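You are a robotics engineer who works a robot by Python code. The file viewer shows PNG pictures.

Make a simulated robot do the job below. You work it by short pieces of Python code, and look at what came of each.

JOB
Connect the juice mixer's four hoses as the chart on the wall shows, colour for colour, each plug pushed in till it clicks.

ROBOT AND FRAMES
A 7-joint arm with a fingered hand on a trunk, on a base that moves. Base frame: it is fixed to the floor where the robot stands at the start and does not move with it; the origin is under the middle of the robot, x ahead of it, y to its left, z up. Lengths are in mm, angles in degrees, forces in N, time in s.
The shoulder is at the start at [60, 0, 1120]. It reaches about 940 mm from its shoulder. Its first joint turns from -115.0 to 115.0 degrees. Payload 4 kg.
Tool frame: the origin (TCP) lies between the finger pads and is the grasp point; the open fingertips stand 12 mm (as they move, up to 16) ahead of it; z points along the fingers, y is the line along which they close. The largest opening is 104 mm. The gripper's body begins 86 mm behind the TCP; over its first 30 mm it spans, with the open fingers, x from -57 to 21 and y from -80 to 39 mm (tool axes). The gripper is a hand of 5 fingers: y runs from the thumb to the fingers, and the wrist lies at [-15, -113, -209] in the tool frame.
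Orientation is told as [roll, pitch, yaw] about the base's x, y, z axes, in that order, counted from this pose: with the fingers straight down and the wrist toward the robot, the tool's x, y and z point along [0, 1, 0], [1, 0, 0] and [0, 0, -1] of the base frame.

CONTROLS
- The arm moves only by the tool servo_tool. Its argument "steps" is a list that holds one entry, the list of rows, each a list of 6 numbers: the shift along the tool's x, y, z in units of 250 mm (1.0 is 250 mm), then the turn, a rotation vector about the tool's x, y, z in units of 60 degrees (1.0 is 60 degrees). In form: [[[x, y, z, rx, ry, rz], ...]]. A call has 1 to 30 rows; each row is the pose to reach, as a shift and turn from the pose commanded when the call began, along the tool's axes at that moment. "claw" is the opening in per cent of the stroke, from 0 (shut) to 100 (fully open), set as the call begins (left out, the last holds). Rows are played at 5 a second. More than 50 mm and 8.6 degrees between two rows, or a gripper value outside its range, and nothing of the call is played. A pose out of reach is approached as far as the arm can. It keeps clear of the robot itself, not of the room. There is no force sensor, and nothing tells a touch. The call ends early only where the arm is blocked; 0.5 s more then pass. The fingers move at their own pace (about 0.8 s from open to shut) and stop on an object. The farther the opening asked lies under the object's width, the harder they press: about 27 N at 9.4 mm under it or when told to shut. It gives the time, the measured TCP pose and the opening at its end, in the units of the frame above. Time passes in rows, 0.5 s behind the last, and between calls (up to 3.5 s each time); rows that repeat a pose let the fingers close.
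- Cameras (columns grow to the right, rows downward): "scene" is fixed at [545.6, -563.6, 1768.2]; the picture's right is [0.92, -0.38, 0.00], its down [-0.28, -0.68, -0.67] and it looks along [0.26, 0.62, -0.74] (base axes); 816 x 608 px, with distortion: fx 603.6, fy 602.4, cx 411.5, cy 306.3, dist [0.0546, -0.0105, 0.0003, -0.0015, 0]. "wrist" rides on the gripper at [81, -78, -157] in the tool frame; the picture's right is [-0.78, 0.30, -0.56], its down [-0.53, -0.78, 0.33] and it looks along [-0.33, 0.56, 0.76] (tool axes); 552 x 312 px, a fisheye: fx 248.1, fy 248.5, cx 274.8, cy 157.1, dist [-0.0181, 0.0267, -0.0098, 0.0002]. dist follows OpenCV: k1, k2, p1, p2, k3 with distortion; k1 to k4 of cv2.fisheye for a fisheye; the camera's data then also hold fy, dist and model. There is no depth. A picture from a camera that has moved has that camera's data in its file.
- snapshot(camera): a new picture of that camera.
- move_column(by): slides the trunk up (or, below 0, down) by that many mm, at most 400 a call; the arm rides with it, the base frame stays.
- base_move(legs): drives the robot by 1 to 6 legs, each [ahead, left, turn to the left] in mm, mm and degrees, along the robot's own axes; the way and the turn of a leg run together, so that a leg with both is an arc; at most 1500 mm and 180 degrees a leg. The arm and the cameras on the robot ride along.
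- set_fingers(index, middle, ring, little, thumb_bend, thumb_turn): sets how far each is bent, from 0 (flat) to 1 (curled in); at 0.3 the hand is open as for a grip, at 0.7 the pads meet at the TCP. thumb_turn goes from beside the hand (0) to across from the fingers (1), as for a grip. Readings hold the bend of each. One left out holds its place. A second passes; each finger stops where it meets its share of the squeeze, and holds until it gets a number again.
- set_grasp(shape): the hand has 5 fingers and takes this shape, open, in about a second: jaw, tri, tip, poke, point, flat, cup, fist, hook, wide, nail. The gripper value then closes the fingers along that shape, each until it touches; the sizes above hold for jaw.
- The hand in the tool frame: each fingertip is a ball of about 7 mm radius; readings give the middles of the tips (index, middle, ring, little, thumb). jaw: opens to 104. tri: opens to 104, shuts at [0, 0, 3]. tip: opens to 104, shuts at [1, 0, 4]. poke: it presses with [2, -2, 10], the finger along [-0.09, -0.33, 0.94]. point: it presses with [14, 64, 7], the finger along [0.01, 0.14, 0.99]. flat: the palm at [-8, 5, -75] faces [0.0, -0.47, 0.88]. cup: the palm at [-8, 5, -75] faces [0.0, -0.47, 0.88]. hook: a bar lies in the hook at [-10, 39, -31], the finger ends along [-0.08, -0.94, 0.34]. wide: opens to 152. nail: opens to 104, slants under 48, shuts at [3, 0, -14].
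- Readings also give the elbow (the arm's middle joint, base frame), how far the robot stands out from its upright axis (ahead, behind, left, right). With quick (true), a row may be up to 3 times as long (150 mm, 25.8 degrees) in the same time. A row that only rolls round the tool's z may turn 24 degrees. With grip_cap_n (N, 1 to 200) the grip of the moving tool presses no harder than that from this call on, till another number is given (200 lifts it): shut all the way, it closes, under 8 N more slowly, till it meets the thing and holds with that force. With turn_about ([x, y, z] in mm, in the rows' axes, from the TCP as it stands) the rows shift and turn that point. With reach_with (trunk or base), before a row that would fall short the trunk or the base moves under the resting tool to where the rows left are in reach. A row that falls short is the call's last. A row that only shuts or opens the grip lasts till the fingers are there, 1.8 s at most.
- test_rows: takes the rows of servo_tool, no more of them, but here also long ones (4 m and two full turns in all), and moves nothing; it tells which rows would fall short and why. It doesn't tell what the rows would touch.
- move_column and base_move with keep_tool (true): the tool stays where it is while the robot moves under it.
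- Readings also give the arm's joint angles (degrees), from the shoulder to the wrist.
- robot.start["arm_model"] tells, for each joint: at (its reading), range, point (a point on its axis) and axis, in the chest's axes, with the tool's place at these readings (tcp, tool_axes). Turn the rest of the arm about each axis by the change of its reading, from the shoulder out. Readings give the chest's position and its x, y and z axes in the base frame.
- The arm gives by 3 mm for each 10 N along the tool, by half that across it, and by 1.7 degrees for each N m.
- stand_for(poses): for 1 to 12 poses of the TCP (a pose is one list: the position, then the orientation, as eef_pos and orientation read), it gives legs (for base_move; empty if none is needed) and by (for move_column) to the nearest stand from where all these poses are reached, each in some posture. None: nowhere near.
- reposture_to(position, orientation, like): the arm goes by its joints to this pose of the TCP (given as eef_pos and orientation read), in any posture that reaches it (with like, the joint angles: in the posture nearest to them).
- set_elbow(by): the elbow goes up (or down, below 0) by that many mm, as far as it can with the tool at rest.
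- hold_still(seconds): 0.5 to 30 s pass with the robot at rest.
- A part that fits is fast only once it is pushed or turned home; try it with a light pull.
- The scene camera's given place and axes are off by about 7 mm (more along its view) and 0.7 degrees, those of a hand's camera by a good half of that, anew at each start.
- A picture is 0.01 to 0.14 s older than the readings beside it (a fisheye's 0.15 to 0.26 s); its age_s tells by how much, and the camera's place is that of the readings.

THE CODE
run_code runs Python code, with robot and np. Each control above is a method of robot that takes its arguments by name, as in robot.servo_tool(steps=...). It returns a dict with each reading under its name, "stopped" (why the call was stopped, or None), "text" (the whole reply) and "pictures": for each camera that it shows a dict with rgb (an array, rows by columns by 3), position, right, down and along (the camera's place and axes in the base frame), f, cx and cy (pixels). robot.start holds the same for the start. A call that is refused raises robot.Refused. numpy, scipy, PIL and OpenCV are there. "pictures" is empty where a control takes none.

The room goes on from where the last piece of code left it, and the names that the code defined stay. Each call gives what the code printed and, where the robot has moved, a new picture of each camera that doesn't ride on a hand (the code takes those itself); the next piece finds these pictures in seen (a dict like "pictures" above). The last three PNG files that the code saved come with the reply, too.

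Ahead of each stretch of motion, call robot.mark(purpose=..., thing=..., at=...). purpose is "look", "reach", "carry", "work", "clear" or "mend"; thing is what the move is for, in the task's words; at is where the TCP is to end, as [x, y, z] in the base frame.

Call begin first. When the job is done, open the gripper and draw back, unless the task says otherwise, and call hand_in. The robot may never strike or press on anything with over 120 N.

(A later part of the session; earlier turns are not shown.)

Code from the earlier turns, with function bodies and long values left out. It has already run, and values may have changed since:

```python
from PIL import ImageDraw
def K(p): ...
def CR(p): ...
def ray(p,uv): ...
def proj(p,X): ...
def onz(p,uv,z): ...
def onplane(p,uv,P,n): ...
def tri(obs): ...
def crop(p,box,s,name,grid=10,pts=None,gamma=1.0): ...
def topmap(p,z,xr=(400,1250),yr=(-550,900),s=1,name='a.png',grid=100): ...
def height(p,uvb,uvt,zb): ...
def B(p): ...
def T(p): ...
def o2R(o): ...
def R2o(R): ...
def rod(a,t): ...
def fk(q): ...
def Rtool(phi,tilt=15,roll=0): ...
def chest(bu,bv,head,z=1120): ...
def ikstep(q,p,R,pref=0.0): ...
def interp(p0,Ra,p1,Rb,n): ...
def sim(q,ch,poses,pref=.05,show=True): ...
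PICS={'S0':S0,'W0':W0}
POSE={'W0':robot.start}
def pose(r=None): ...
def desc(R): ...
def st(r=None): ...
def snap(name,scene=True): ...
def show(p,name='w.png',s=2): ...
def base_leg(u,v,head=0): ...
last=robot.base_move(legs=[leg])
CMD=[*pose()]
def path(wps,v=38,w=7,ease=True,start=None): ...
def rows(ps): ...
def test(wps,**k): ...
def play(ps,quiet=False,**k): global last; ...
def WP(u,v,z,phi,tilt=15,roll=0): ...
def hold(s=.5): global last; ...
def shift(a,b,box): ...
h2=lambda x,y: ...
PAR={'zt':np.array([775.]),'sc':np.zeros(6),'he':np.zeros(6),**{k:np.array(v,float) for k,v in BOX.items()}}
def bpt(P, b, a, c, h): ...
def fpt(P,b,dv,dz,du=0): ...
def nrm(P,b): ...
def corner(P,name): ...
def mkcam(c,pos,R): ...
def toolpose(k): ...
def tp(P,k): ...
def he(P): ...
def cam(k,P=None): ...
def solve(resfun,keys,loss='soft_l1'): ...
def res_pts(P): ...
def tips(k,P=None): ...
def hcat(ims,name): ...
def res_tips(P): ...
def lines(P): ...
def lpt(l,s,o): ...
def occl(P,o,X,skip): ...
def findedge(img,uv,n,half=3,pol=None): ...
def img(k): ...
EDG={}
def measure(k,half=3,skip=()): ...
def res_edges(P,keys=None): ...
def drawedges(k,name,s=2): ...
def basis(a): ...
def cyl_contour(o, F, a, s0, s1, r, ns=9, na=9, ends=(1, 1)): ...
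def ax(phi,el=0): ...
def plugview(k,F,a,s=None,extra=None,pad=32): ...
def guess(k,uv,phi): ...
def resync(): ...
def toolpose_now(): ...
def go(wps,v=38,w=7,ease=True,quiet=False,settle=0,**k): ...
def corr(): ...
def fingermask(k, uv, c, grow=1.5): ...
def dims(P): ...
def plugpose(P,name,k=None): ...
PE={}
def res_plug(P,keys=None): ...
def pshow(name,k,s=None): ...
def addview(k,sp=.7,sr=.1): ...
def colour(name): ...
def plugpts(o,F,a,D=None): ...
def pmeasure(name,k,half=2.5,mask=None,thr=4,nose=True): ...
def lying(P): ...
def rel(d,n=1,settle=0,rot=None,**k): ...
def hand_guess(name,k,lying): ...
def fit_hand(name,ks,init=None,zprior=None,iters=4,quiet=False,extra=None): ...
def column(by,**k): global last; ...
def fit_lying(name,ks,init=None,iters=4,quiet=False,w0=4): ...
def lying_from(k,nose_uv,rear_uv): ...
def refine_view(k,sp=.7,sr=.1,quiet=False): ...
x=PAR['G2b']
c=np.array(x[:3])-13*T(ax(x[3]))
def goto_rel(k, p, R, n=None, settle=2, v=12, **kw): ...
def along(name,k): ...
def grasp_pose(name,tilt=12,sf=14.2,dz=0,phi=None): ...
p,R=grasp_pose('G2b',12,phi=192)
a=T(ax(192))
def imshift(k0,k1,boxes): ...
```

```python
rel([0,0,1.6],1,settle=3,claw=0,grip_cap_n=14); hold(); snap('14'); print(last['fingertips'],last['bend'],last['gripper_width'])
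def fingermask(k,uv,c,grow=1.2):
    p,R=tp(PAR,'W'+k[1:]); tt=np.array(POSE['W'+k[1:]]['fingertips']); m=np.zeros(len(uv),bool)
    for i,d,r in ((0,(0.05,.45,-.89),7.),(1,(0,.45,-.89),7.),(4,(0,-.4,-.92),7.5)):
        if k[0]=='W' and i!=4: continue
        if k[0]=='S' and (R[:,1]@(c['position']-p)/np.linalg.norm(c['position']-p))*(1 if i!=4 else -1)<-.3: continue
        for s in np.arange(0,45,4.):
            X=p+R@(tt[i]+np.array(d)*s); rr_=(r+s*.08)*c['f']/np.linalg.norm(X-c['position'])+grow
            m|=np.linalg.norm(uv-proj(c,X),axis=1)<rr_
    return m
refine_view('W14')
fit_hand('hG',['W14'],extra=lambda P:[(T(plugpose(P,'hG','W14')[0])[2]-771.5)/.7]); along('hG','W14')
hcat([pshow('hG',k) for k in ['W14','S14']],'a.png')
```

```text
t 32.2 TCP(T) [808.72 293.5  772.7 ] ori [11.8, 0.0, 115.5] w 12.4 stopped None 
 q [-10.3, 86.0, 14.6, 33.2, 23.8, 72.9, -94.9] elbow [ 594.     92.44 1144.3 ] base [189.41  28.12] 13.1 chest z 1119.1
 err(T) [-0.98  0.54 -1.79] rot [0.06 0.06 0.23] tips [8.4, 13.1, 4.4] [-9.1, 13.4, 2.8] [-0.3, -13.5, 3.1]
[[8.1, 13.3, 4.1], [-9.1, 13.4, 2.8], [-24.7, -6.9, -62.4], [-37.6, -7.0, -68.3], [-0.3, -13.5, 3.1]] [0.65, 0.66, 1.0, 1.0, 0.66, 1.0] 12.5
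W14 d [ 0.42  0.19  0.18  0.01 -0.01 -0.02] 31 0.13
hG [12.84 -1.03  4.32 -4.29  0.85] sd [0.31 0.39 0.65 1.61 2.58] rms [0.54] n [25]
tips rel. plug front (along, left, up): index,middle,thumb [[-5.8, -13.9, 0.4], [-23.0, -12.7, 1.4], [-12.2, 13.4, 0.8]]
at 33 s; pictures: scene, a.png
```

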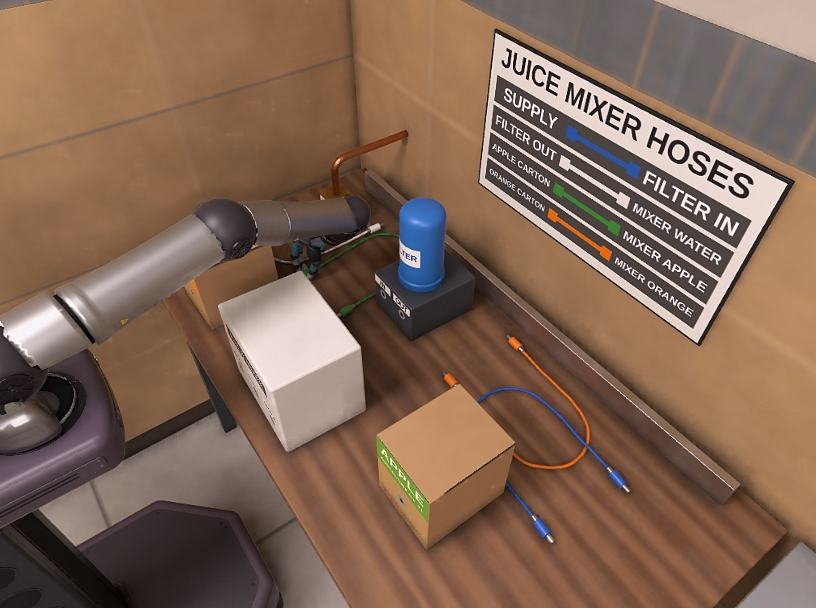

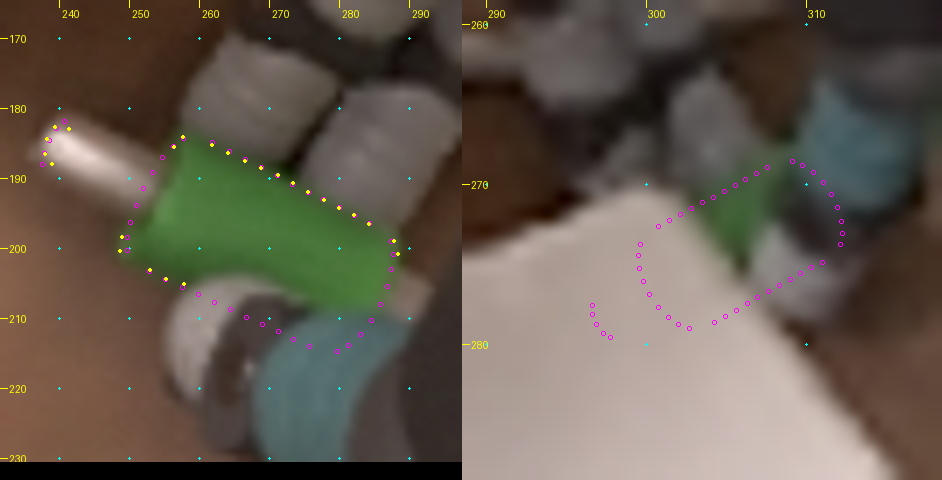

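```python
robot.mark(purpose='carry',thing='green hose',at=B([535,-50,825]).tolist())
p,R=CMD
go([(p+B([-4,-8,80]),R)],v=18,settle=1); snap('15')
column(100); snap('16'); print(last['fingertips'],last['gripper_width'])
bx=(225,165,305,235)
hcat([crop(PICS[k],bx,6,None,10,gamma=.75) for k in ['W14','W15','W16']],'a.png')
```

```text
t 34.8 TCP(T) [804.23 283.67 850.8 ] ori [11.8, 0.0, 115.5] w 0.2 stopped None 
 q [-8.3, 74.8, 15.3, 42.7, 23.5, 74.2, -93.2] elbow [ 586.03   79.23 1207.5 ] base [189.44  28.22] 13.1 chest z 1119.1
 err(T) [-1.48 -1.29 -3.69] rot [0.06 0.06 0.23] tips [7.6, 4.5, 4.4] [-9.0, 2.4, 3.0] [0.2, -2.3, 1.5]
t 36.5 TCP(T) [803.65 285.55 950.6 ] ori [11.9, 0.0, 115.5] w 0.2 stopped None 
 q [-8.6, 74.3, 14.4, 42.9, 24.5, 74.5, -93.4] elbow [ 586.05   79.74 1308.6 ] base [189.44  28.22] 13.1 chest z 1212.8
[[7.6, 4.5, 4.4], [-9.0, 2.4, 3.0], [-24.4, -4.4, -65.3], [-36.8, -6.0, -70.7], [0.2, -2.3, 1.5]] 0.2
at 36 s; pictures: scene, a.png
```

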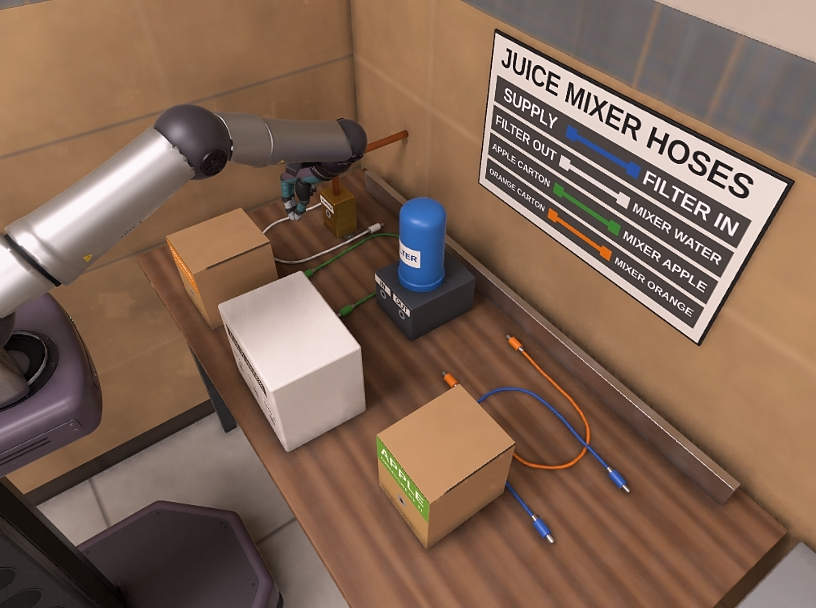

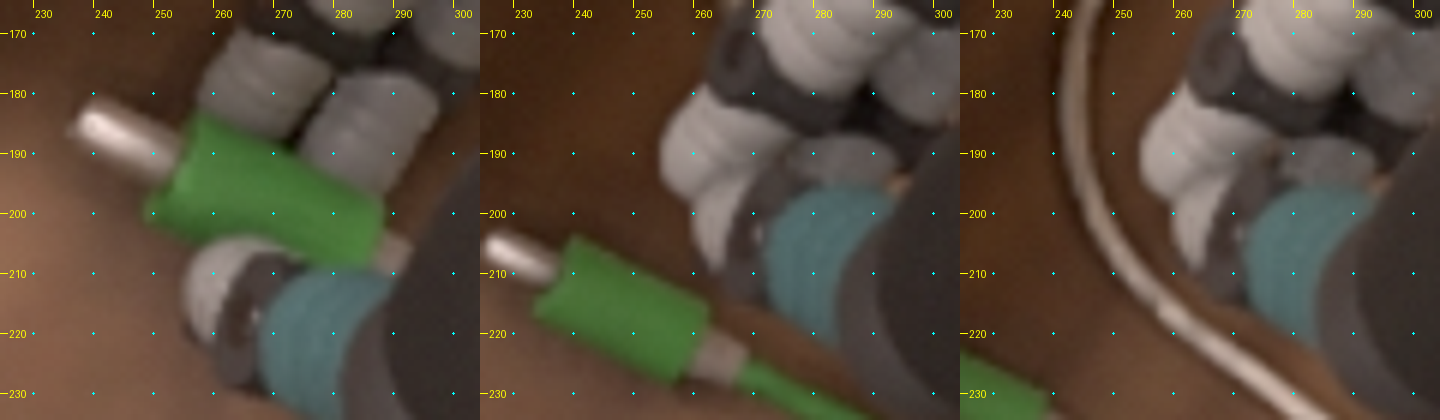

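```python
hold(); snap('17'); refine_view('W17'); refine_view('W15',2,.2)
print(PAR['G2b']); fit_lying('G2c',['W17','S17','W15'],PAR['G2b'])
def fit_free(name,ks,init,iters=4):
    PAR[name]=np.array(init,float)
    for it in range(iters):
        for k in ks: pmeasure(name,k,2,nose=False)
        sd=solve(lambda P:res_plug(P,[(name,k) for k in ks]),[name])
    print(name,PAR[name],sd[name])
hcat([pshow('G2c',k) for k in ['W17','S17','W15']],'a.png')
def avg(cam_,n=6): return np.mean([robot.snapshot(camera=cam_)['pictures'][cam_]['rgb'].astype(float) for i in range(n)],0).astype(np.uint8)
hcat([crop(PICS[k],(275,225,335,290),8,None,10,gamma=.7) for k in ['S11','S13','S14']],'b.png')
hcat([crop(PICS['S10'],(260,70,330,150),8,None,10,gamma=.7),crop(PICS['S17'],(260,150,330,230),8,None,10,gamma=.7),crop(PICS['S9'],(270,200,330,265),8,None,10,gamma=.7)],'c.png')
```

```text
W17 d [ 0.64 -0.07 -0.03  0.   -0.01  0.01] 65 0.08
W15 d [-0.35  0.65  0.   -0.01 -0.02 -0.02] 42 0.11
[ 796.02  290.27  771.63 -166.11    5.6 ]
G2c [ 794.58  290.31  770.61 -168.63    3.58] sd [0.19 0.27 0.56 1.15 2.48] rms [0.22, 0.21, 0.34] n [35, 7, 35]
at 37 s; pictures: scene, a.png, b.png, c.png
```

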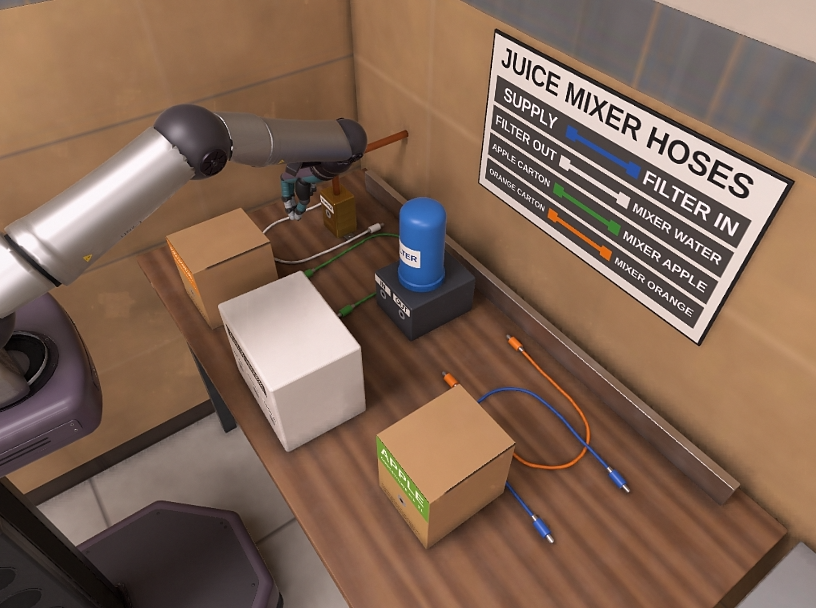

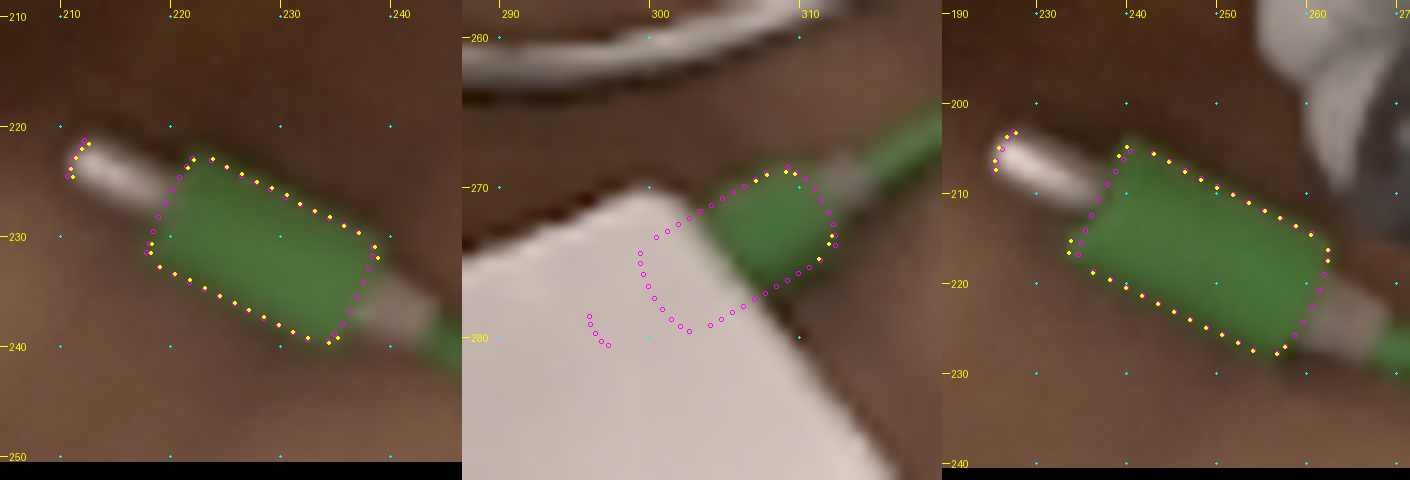

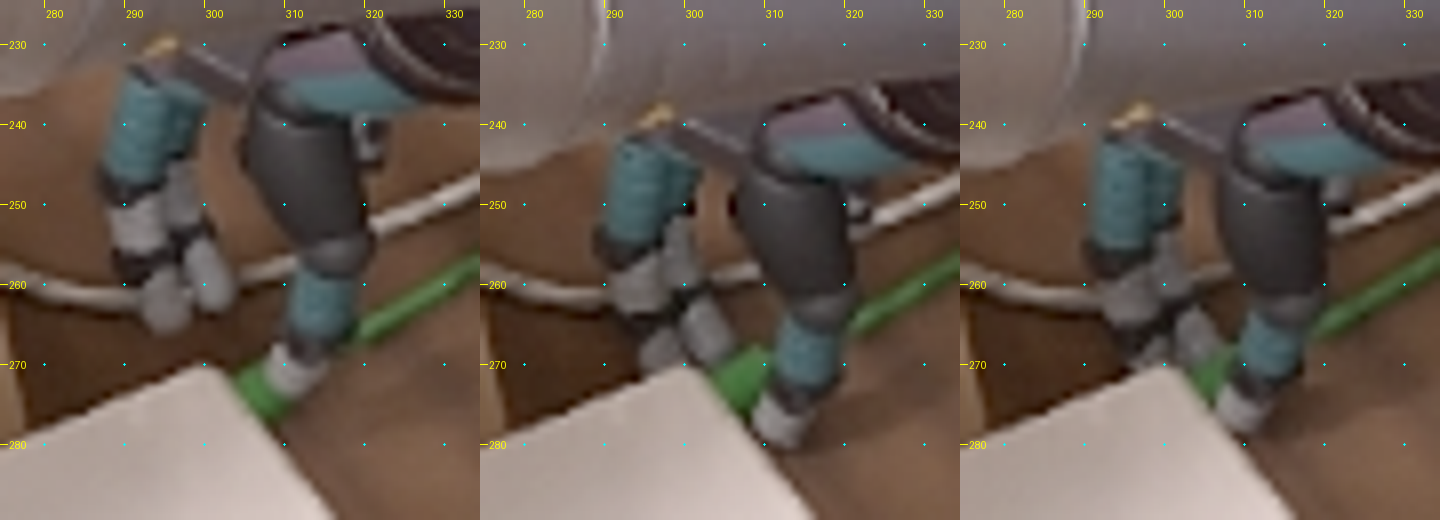

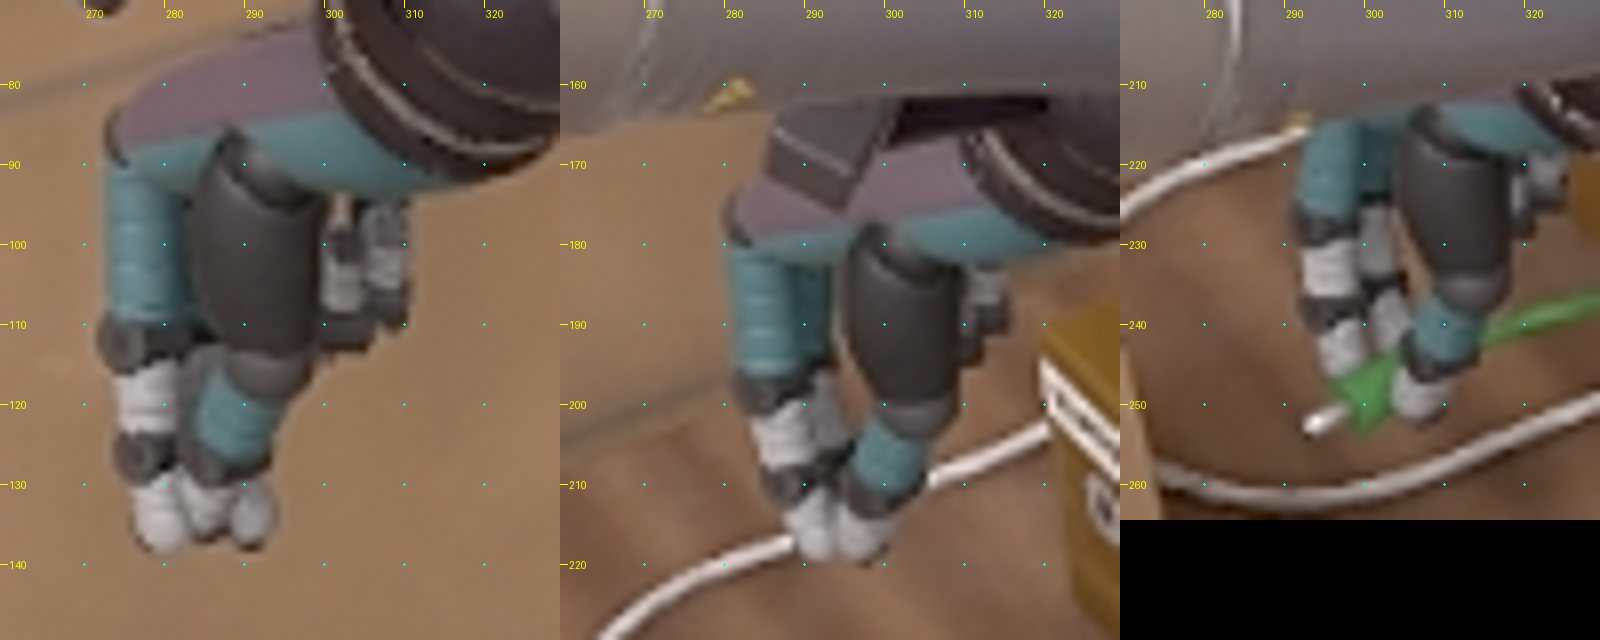

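```python
def ballview(k,name,box,s=14,rad=(6.5,6.5,7.5)):
    c=cam(k); F,a=plugpose(PAR,name,k); uv=proj(c,plugpts(c['position'],F,a,dims(PAR))[0])
    im=crop(c,box,s,None,10,uv,gamma=.7); d=ImageDraw.Draw(im)
    for X,r in zip(tips('W'+k[1:])[[0,1,4]],rad):
        q=(proj(c,X)-box[:2]+.5)*s; rr_=r*c['f']/np.linalg.norm(X-c['position'])*s; d.ellipse([q[0]-rr_,q[1]-rr_,q[0]+rr_,q[1]+rr_],outline=(255,255,0))
    return im
hcat([ballview(k,'G2b',(288,252,324,288)) for k in ['S11','S13','S14']],'a.png')
hcat([ballview(k,'G2b',(230,160,305,240),7) for k in ['W11','W13','W14']],'b.png')
hcat([ballview('S9','hG9',(285,230,321,266)),ballview('W9','hG9',(225,160,300,240),7),ballview('W15','G2c',(225,160,300,240),7)],'c.png')
```

```text
at 37 s; pictures: a.png, b.png, c.png
```

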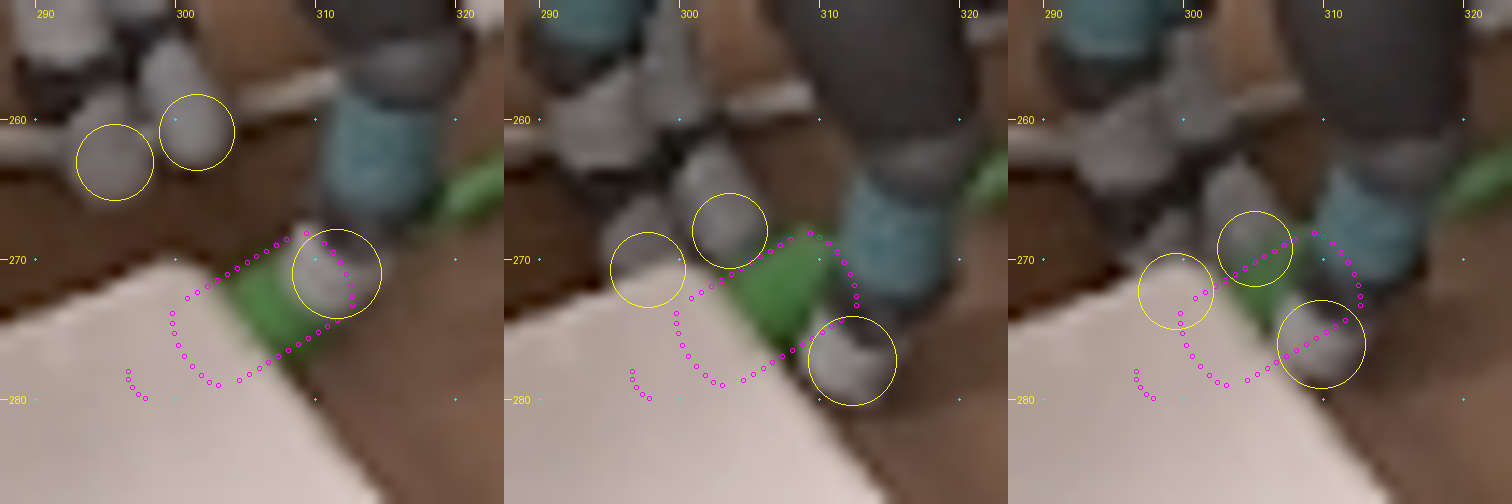

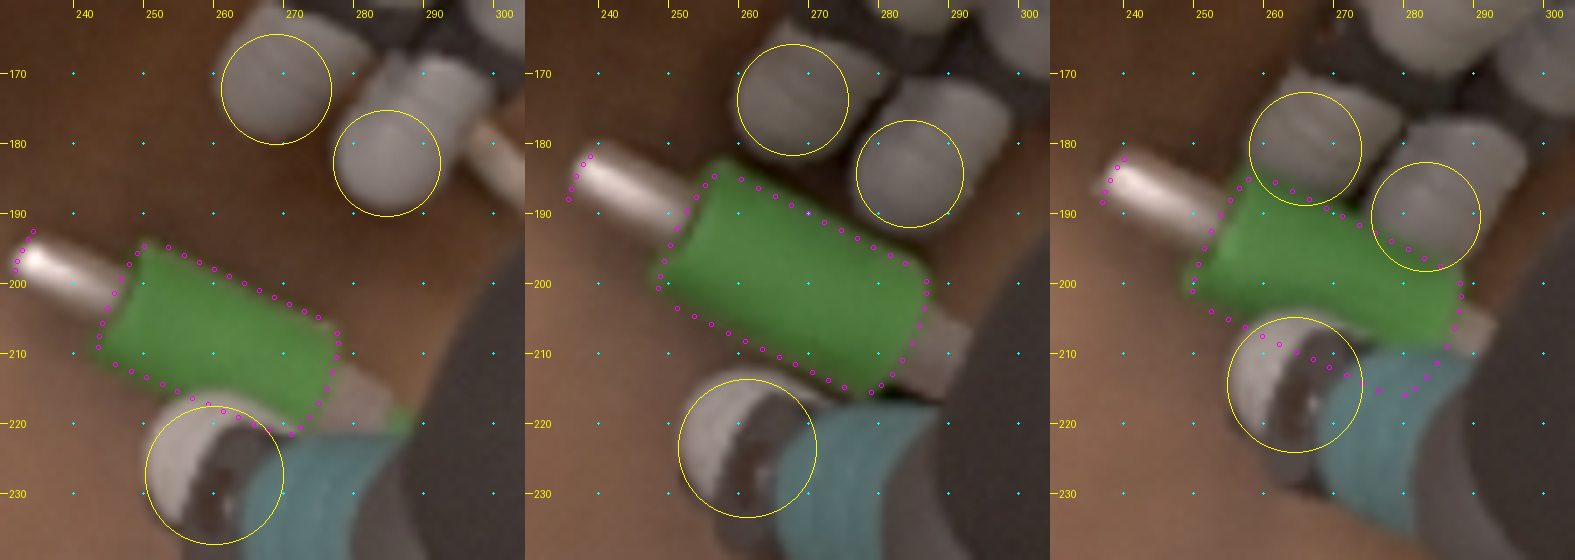

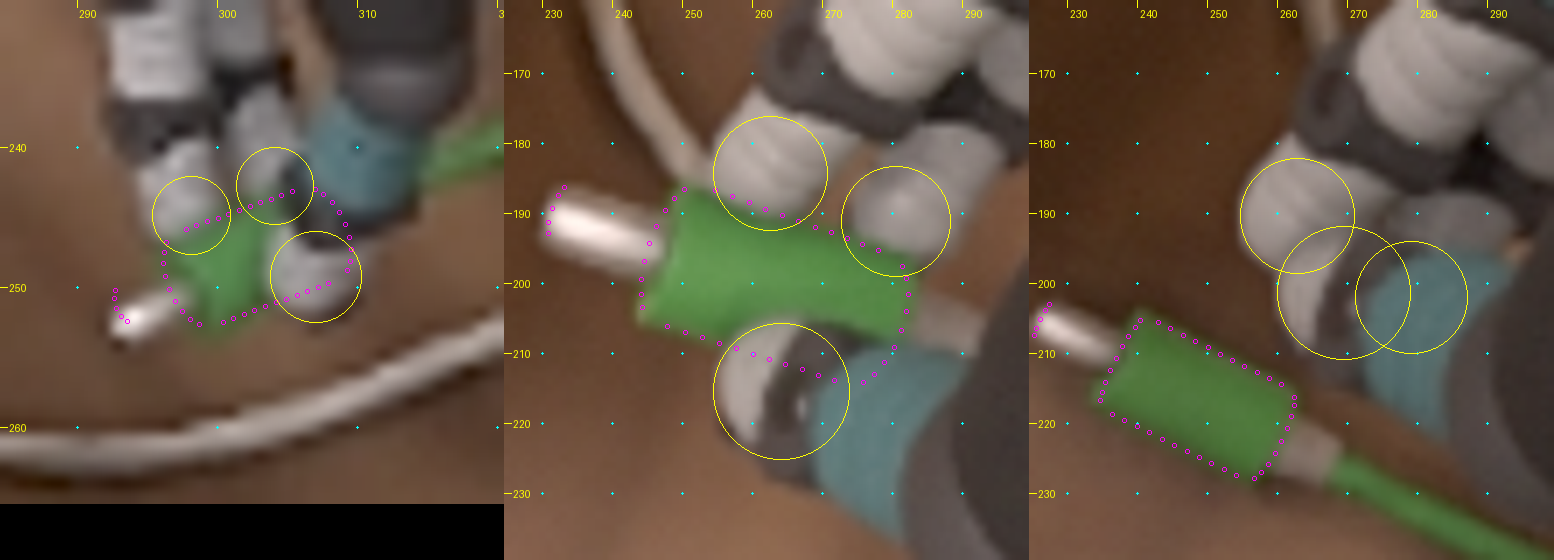

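```python
robot.mark(purpose='mend',thing='green hose plug',at=B([807,293,770]).tolist())
last=robot.set_grasp(shape='nail'); print(last['fingertips'],last['bend'],last['gripper_width'])
column(-100)
x=PAR['G2c']; c=np.array(x[:3])-13*T(ax(x[3]))
go([WP(c[0]+2,c[1],805,191,15)],v=14,settle=2,claw=26); snap('18'); refine_view('W18'); print(last['fingertips'],last['bend'],last['gripper_width'])
show(PICS['W18'])
hcat([crop(PICS['W18'],(215,130,335,250),6,None,10,proj(cam('W18'),tips('W18')),gamma=.7),crop(PICS['S18'],(270,215,340,290),9,None,10,proj(cam('S18'),tips('W18')),gamma=.7)],'a.png')
```

```text
[[2.3, 56.0, 2.6], [-8.9, -4.9, -44.7], [-25.0, -5.3, -58.7], [-37.8, -7.4, -63.7], [0.1, -52.4, 3.9]] [0.32, 0.92, 0.97, 0.98, 0.34, 0.98] 97.9
t 39.9 TCP(T) [804.9  286.49 851.9 ] ori [11.8, 0.0, 115.5] w 98.1 stopped None 
 q [-8.7, 74.8, 14.1, 42.7, 24.7, 74.3, -93.6] elbow [ 586.46   83.65 1208.6 ] base [189.44  28.22] 13.1 chest z 1118.9
t 41.9 TCP(T) [810.28 293.13 804.6 ] ori [14.8, -0.1, 114.2] w 26.0 stopped None 
 q [-10.3, 84.2, 13.9, 31.8, 24.4, 77.4, -90.9] elbow [ 591.67   92.17 1152.5 ] base [189.44  28.22] 13.1 chest z 1118.9
 err(T) [ 0.95  0.25 -0.4 ] rot [ 0.14 -0.18 -0.15] tips [2.4, 20.4, -13.8] [-8.5, -3.9, -47.4] [1.5, -21.2, -14.6]
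W18 d [-0.34 -0.76 -0.62 -0.04  0.02  0.04] 42 0.07
[[2.4, 20.4, -13.8], [-8.5, -3.9, -47.4], [-24.6, -7.2, -54.8], [-36.1, -8.1, -61.6], [1.5, -21.2, -14.6]] [0.71, 0.93, 0.95, 0.96, 0.5, 1.0] 26.0
at 42 s; pictures: scene, w.png, a.png
```

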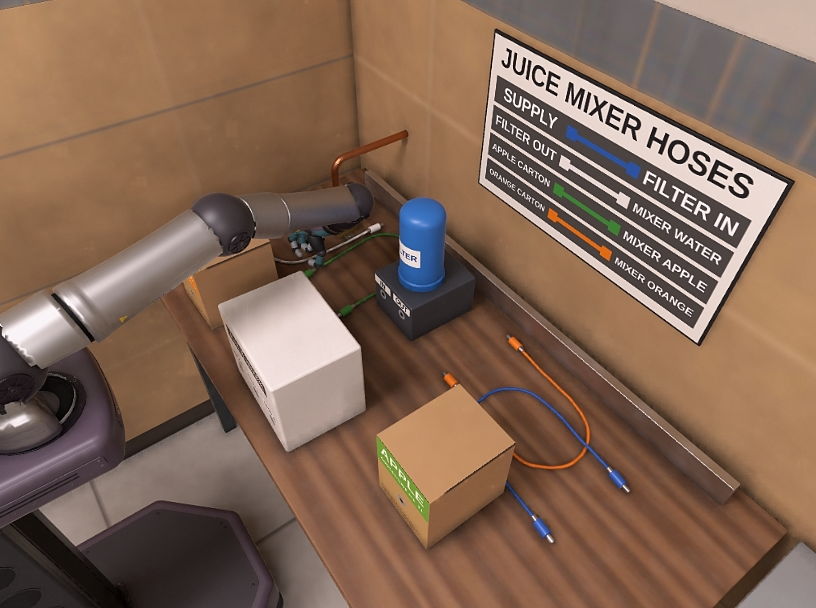

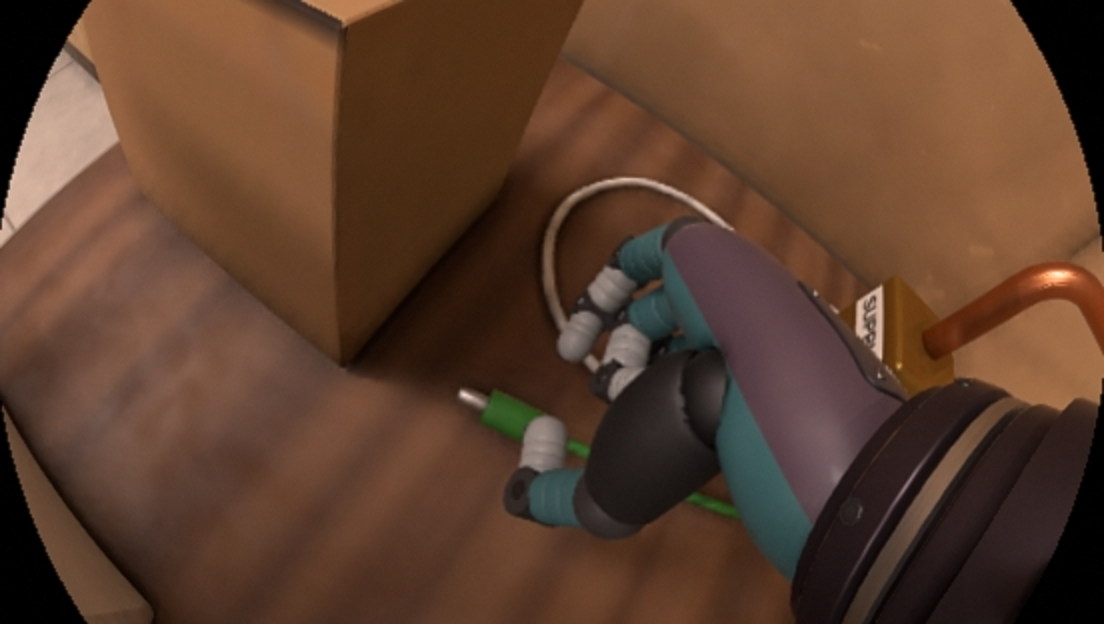

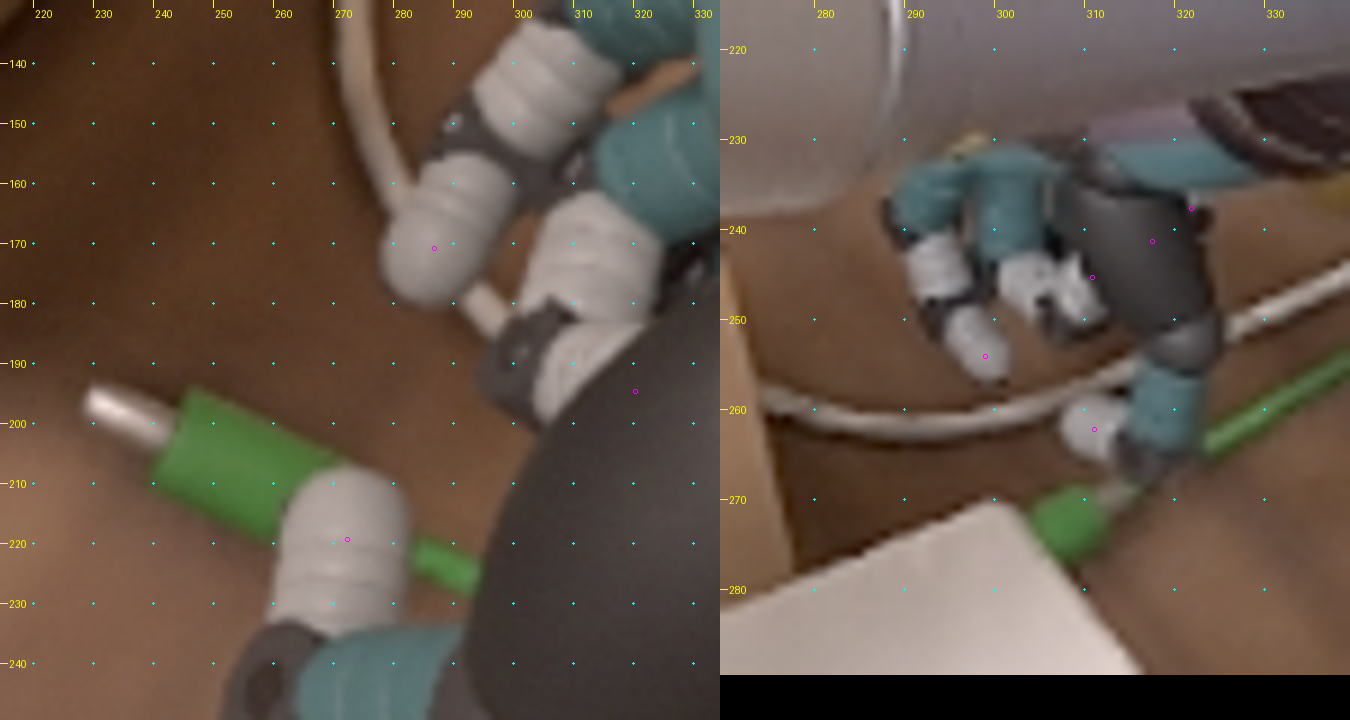

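```python
def intool(k,a,b):
    X,e=tri([(cam('W'+k),a),(cam('S'+k),b)]); p,R=tp(PAR,'W'+k); return R.T@(X-p),e
print('mid DIP',intool('18',(304.5,191),(308,249.3)))
print('mid PIP',intool('18',(319,163),(301,242)))
print('idx DIP',intool('18',(297,155),(295,248)))
print('idx tip',intool('18',(286,171.5),(299,254)))
print('th IP',intool('18',(263,244),(318,264)))
print('th tip',intool('18',(272,218),(311,262)))
fit_lying('G2c',['W17','S17','W15','W18','S18'])
```

```text
mid DIP (array([ -2.74,  -1.7 , -37.27]), array([0.3, 0.3]))
mid PIP (array([ -3.13,  21.64, -43.63]), array([1.36, 1.36]))
idx DIP (array([  4.15,  32.27, -23.77]), array([1.15, 1.15]))
idx tip (array([  3.98,  18.51, -15.47]), array([0.22, 0.22]))
th IP (array([  4.5 , -43.68, -22.91]), array([2.38, 2.38]))
th tip (array([  2.12, -20.79, -15.09]), array([0.36, 0.36]))
G2c [ 794.66  290.2   770.74 -167.61    5.67] sd [0.15 0.23 0.49 0.96 1.99] rms [0.24, 0.2, 0.3, 0.32, 0.21] n [35, 7, 35, 29, 7]
at 42 s; pictures: none, as the robot has not moved
```

```python
PIN=np.array([2.,-.3,-14.2])
def nail_pose(name,tilt=18,sf=14,z=769.0,phi=None):
    x=PAR[name]; phi=x[3] if phi is None else phi; c=B(x[:3])-ax(x[3])*sf; c[2]=z; R=Rtool(phi,tilt)
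    return c-R@PIN,R
def along(name,k):
    F,a=plugpose(PAR,name,k); a,e,f=basis(a); t=tips('W'+k[1:])[[0,4]]; d=t-F
    print('tips rel. plug front (along, left, up): index,thumb',np.c_[d@a,d@e,d@f].round(1).tolist(),'z',t[:,2].round(1))
PAR['G2c'][4]=0; PAR['G2c'][3]=191
p,R=nail_pose('G2c',z=768.5); print(T(p))
goto_rel('W18',p,R,v=14); snap('19'); refine_view('W19'); along('G2c','W19')
hcat([ballview('W19','G2c',(225,140,325,240),6,(6.5,0,7.5)),ballview('S19','G2c',(288,248,328,288),15,(6.5,0,7.5))],'a.png')
```

```text
[805.9  292.69 754.38]
t 43.9 TCP(T) [806.87 290.44 753.7 ] ori [18.0, 0.2, 114.2] w 27.2 stopped None 
 q [-12.1, 95.9, 13.8, 16.8, 23.9, 83.4, -88.5] elbow [ 590.29  104.53 1080.4 ] base [189.44  28.22] 13.1 chest z 1118.9
 err(T) [ 1.32 -2.36 -1.25] rot [-0.08 -0.23 -0.23] tips [2.6, 20.3, -13.9] [-9.3, -4.3, -47.7] [1.4, -22.2, -14.1]
W19 d [-0.03  0.05 -0.82 -0.05 -0.01  0.02] 43 0.11
tips rel. plug front (along, left, up): index,thumb [[-13.9, -19.4, -3.4], [-15.0, 23.1, -3.4]] z [767.3 767.3]
at 44 s; pictures: scene, a.png
```

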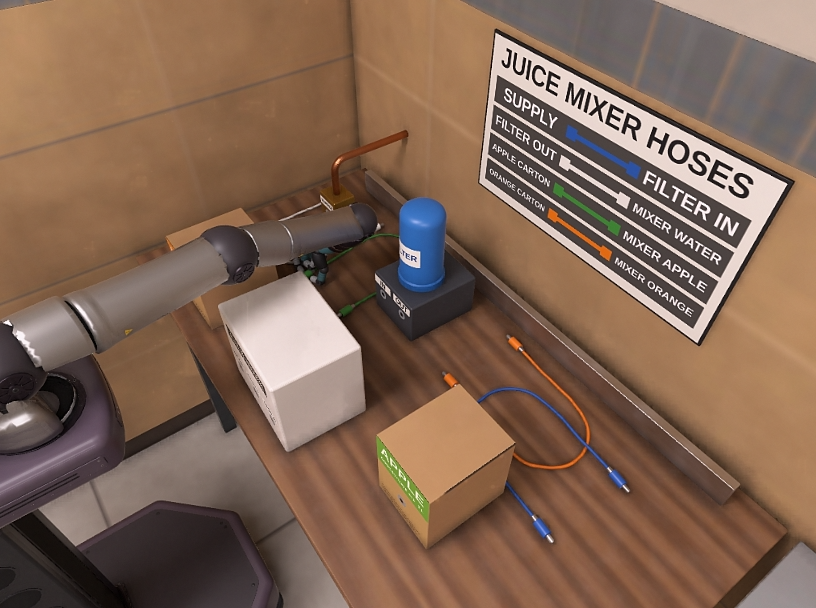

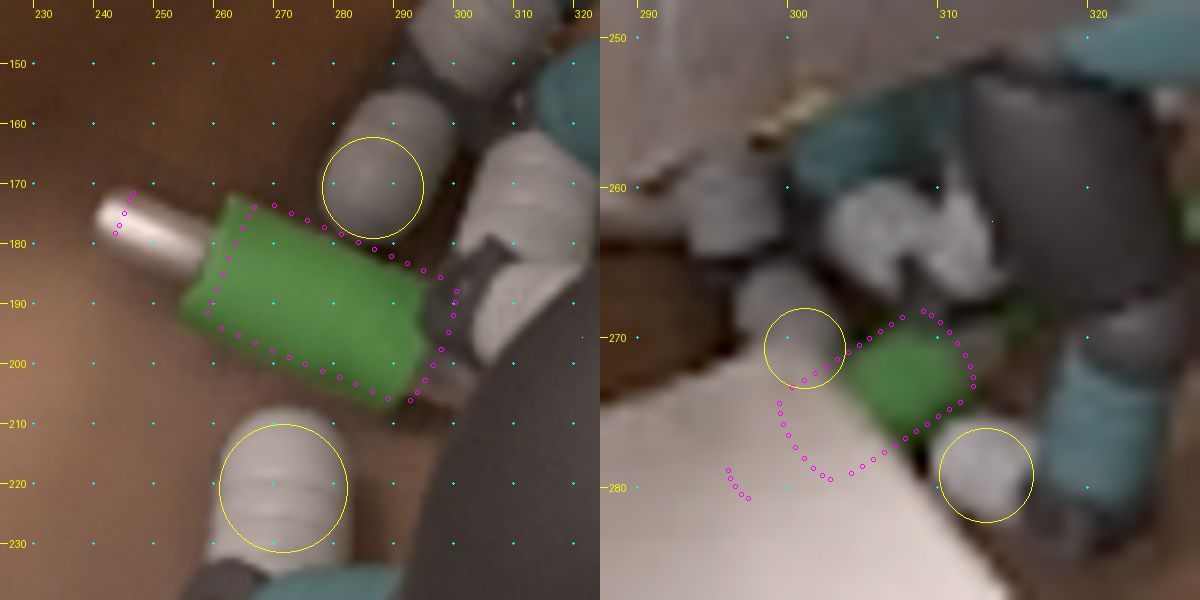

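```python
fit_lying('G2c',['W19'],w0=5); along('G2c','W19')
a=T(ax(191))
rel(a*1.2+[0,1,-2.5],1,settle=2); snap('20'); refine_view('W20')
print(T(tp(PAR,'W19')[0]),T(tp(PAR,'W20')[0]),imshift('W19','W20',[(236,165,275,198)]))
fit_lying('G2c',['W20'],w0=3); along('G2c','W20')
hcat([ballview('W20','G2c',(225,140,325,240),6,(6.5,0,7.5)),ballview('S20','G2c',(288,248,328,288),15,(6.5,0,7.5))],'a.png')
```

```text
G2c [792.37 288.21 770.91 191.44   1.39] sd [0.21 0.29 0.47 1.25 2.06] rms [0.3] n [32]
tips rel. plug front (along, left, up): index,thumb [[-16.8, -20.8, -3.2], [-17.6, 21.7, -3.2]] z [767.3 767.3]
t 44.9 TCP(T) [806.41 291.99 754.3 ] ori [17.9, 0.2, 114.2] w 27.7 stopped None 
 q [-12.2, 96.0, 13.8, 16.6, 23.9, 83.4, -88.4] elbow [ 590.81  101.11 1081.1 ] base [189.41  28.12] 13.1 chest z 1118.9
 err(T) [ 2.05 -1.59  1.85] rot [-0.06 -0.33 -0.23] tips [1.5, 20.6, -13.8] [-9.0, -3.5, -47.5] [1.4, -22.2, -14.1]
W20 d [-0.23  0.43 -1.1  -0.06 -0.01 -0.01] 43 0.09
[806.66 291.58 753.37] [806.78 292.21 752.99] [[-0.019999999552965164, -0.5699999928474426]]
G2c [792.19 289.19 770.67 191.02   1.36] sd [0.23 0.32 0.53 1.25 2.04] rms [0.54] n [35]
tips rel. plug front (along, left, up): index,thumb [[-17.9, -20.8, -3.8], [-17.9, 22.0, -3.3]] z [766.5 767. ]
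at 45 s; pictures: scene, a.png
```

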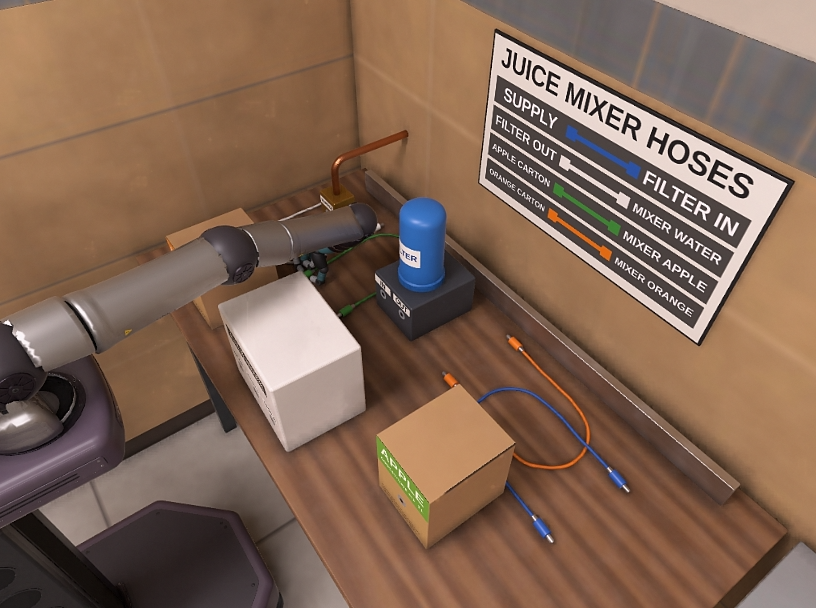

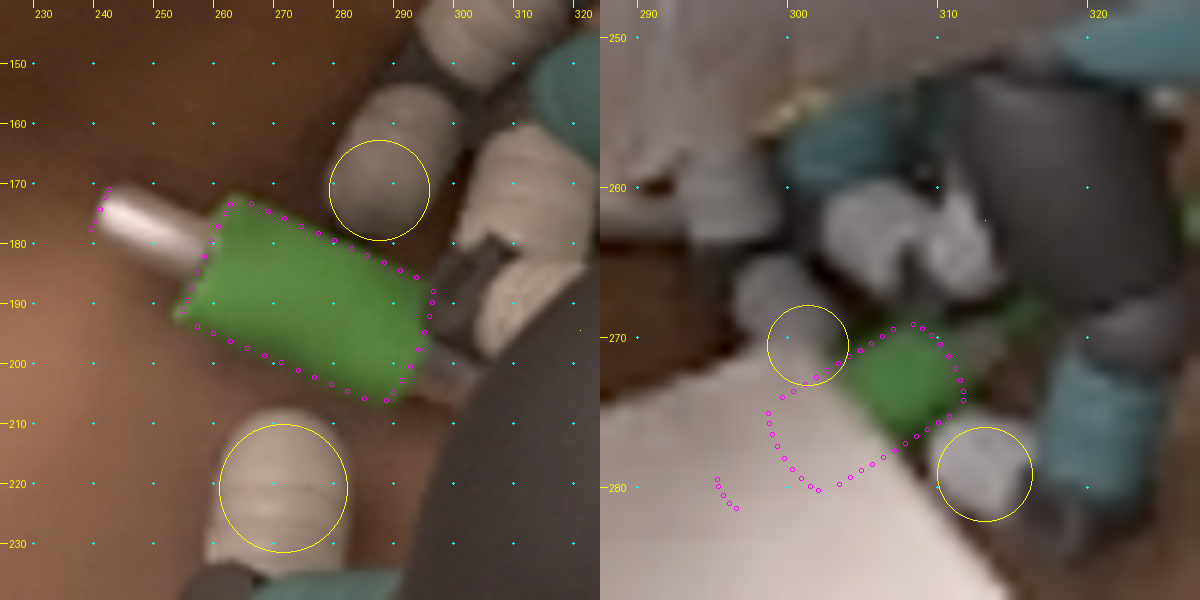

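```python
rel([0,0,0],1,settle=3,claw=0,grip_cap_n=6); snap('21'); print(last['fingertips'],last['gripper_width'])
robot.mark(purpose='carry',thing='green hose',at=B([535,-50,825]).tolist())
rel([0,0,32],4,settle=2); snap('22'); print(last['fingertips'],last['gripper_width'])
bx=(230,150,320,235)
hcat([crop(PICS[k],bx,6,None,10,gamma=.75) for k in ['W20','W21','W22']],'a.png')
```

```text
t 46.6 TCP(T) [807.43 292.37 753.2 ] ori [18.0, 0.1, 114.3] w 12.6 stopped None 
 q [-12.2, 96.0, 13.8, 16.6, 23.9, 83.4, -88.4] elbow [ 590.81  101.11 1081.1 ] base [189.44  28.22] 13.1 chest z 1118.9
 err(T) [ 3.06 -1.21  0.75] rot [ 0.02 -0.22 -0.13] tips [3.7, 12.2, -14.4] [-9.3, -2.8, -51.1] [3.3, -15.6, -14.4]
[[3.7, 12.2, -14.4], [-9.3, -2.8, -51.1], [-25.1, -6.9, -59.1], [-36.3, -8.4, -65.2], [3.3, -15.6, -14.4]] 12.6
t 48.0 TCP(T) [806.41 292.4  783.7 ] ori [18.0, 0.1, 114.3] w 12.6 stopped None 
 q [-11.3, 90.1, 14.0, 23.6, 23.8, 82.2, -88.2] elbow [ 596.09   99.55 1116.8 ] base [189.44  28.22] 13.1 chest z 1118.9
 err(T) [ 2.04 -1.17 -0.75] rot [ 0.02 -0.22 -0.13] tips [4.0, 11.6, -13.0] [-8.7, -2.3, -54.4] [2.2, -17.2, -15.4]
[[4.0, 11.6, -13.0], [-8.7, -2.3, -54.4], [-25.1, -6.0, -62.6], [-35.6, -7.2, -67.5], [2.2, -17.2, -15.4]] 12.6
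at 48 s; pictures: scene, a.png
```

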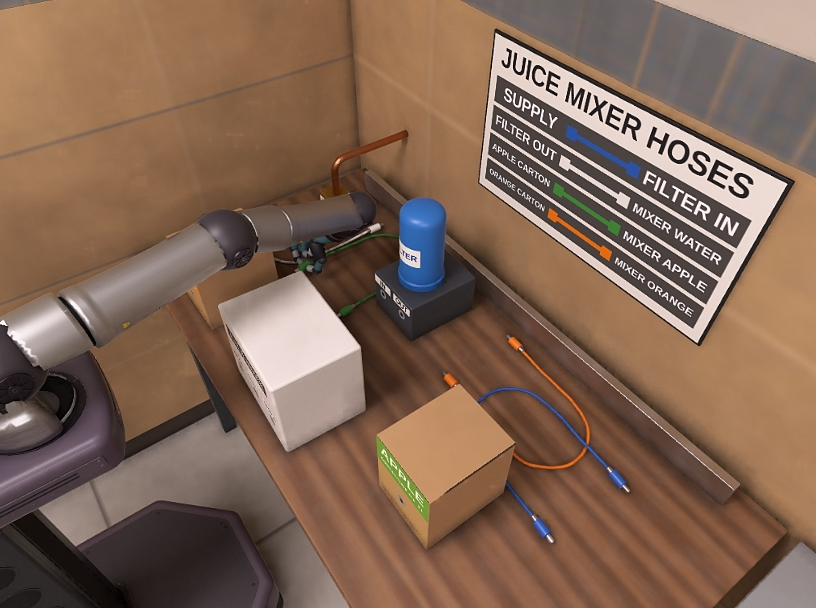

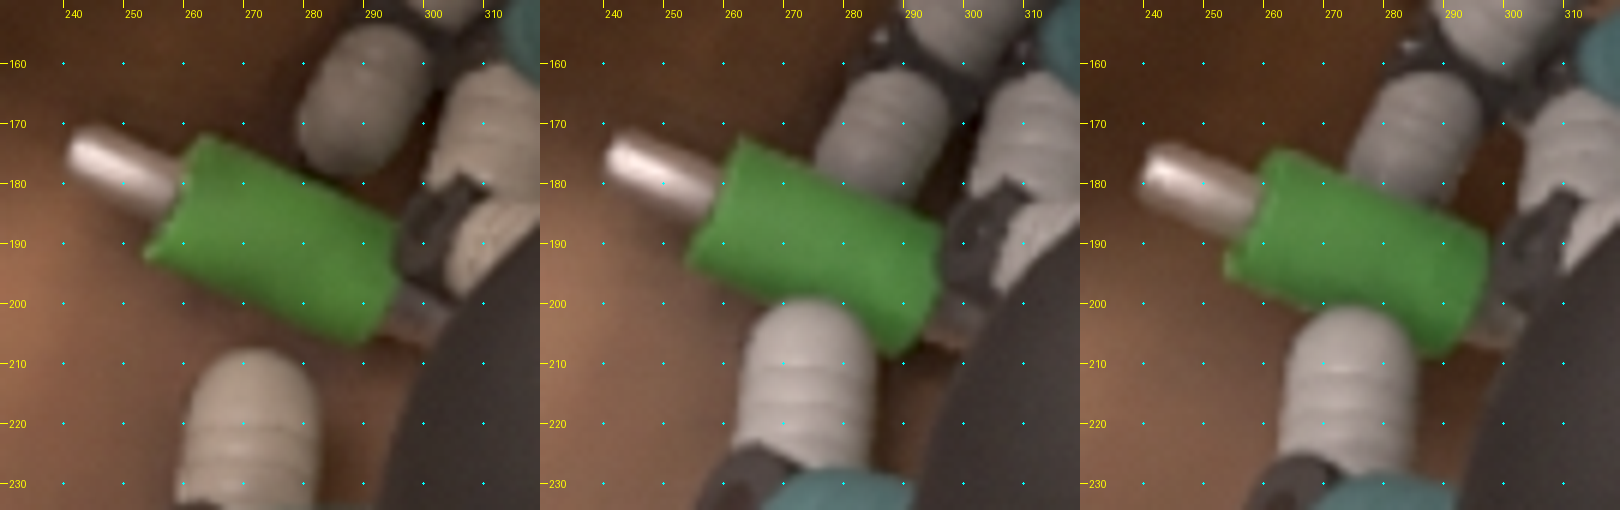

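```python
hold(1.5); snap('23'); print(last['fingertips'][0],last['fingertips'][4],last['gripper_width'])
rel([0,0,6],2,settle=2,claw=0,grip_cap_n=16); snap('24'); print(last['gripper_width'])
hold(2); snap('25'); print(last['fingertips'][0],last['fingertips'][4],last['gripper_width'])
hcat([crop(PICS[k],bx,6,None,10,gamma=.75) for k in ['W23','W24','W25']],'a.png')
```

```text
[4.0, 11.6, -13.0] [2.2, -17.2, -15.4] 11.8
t 50.8 TCP(T) [804.76 294.13 788.  ] ori [18.0, 0.1, 114.3] w 10.7 stopped None 
 q [-11.3, 89.2, 14.1, 24.5, 23.8, 82.1, -88.0] elbow [ 592.44   97.13 1122.5 ] base [189.44  28.22] 13.1 chest z 1118.9
 err(T) [ 0.4   0.55 -2.45] rot [ 0.02 -0.22 -0.13] tips [3.4, 12.4, -13.3] [-9.5, -2.1, -58.0] [3.1, -14.9, -14.8]
10.7
[3.4, 12.4, -13.3] [3.4, -14.5, -14.3] 10.7
at 53 s; pictures: scene, a.png
```

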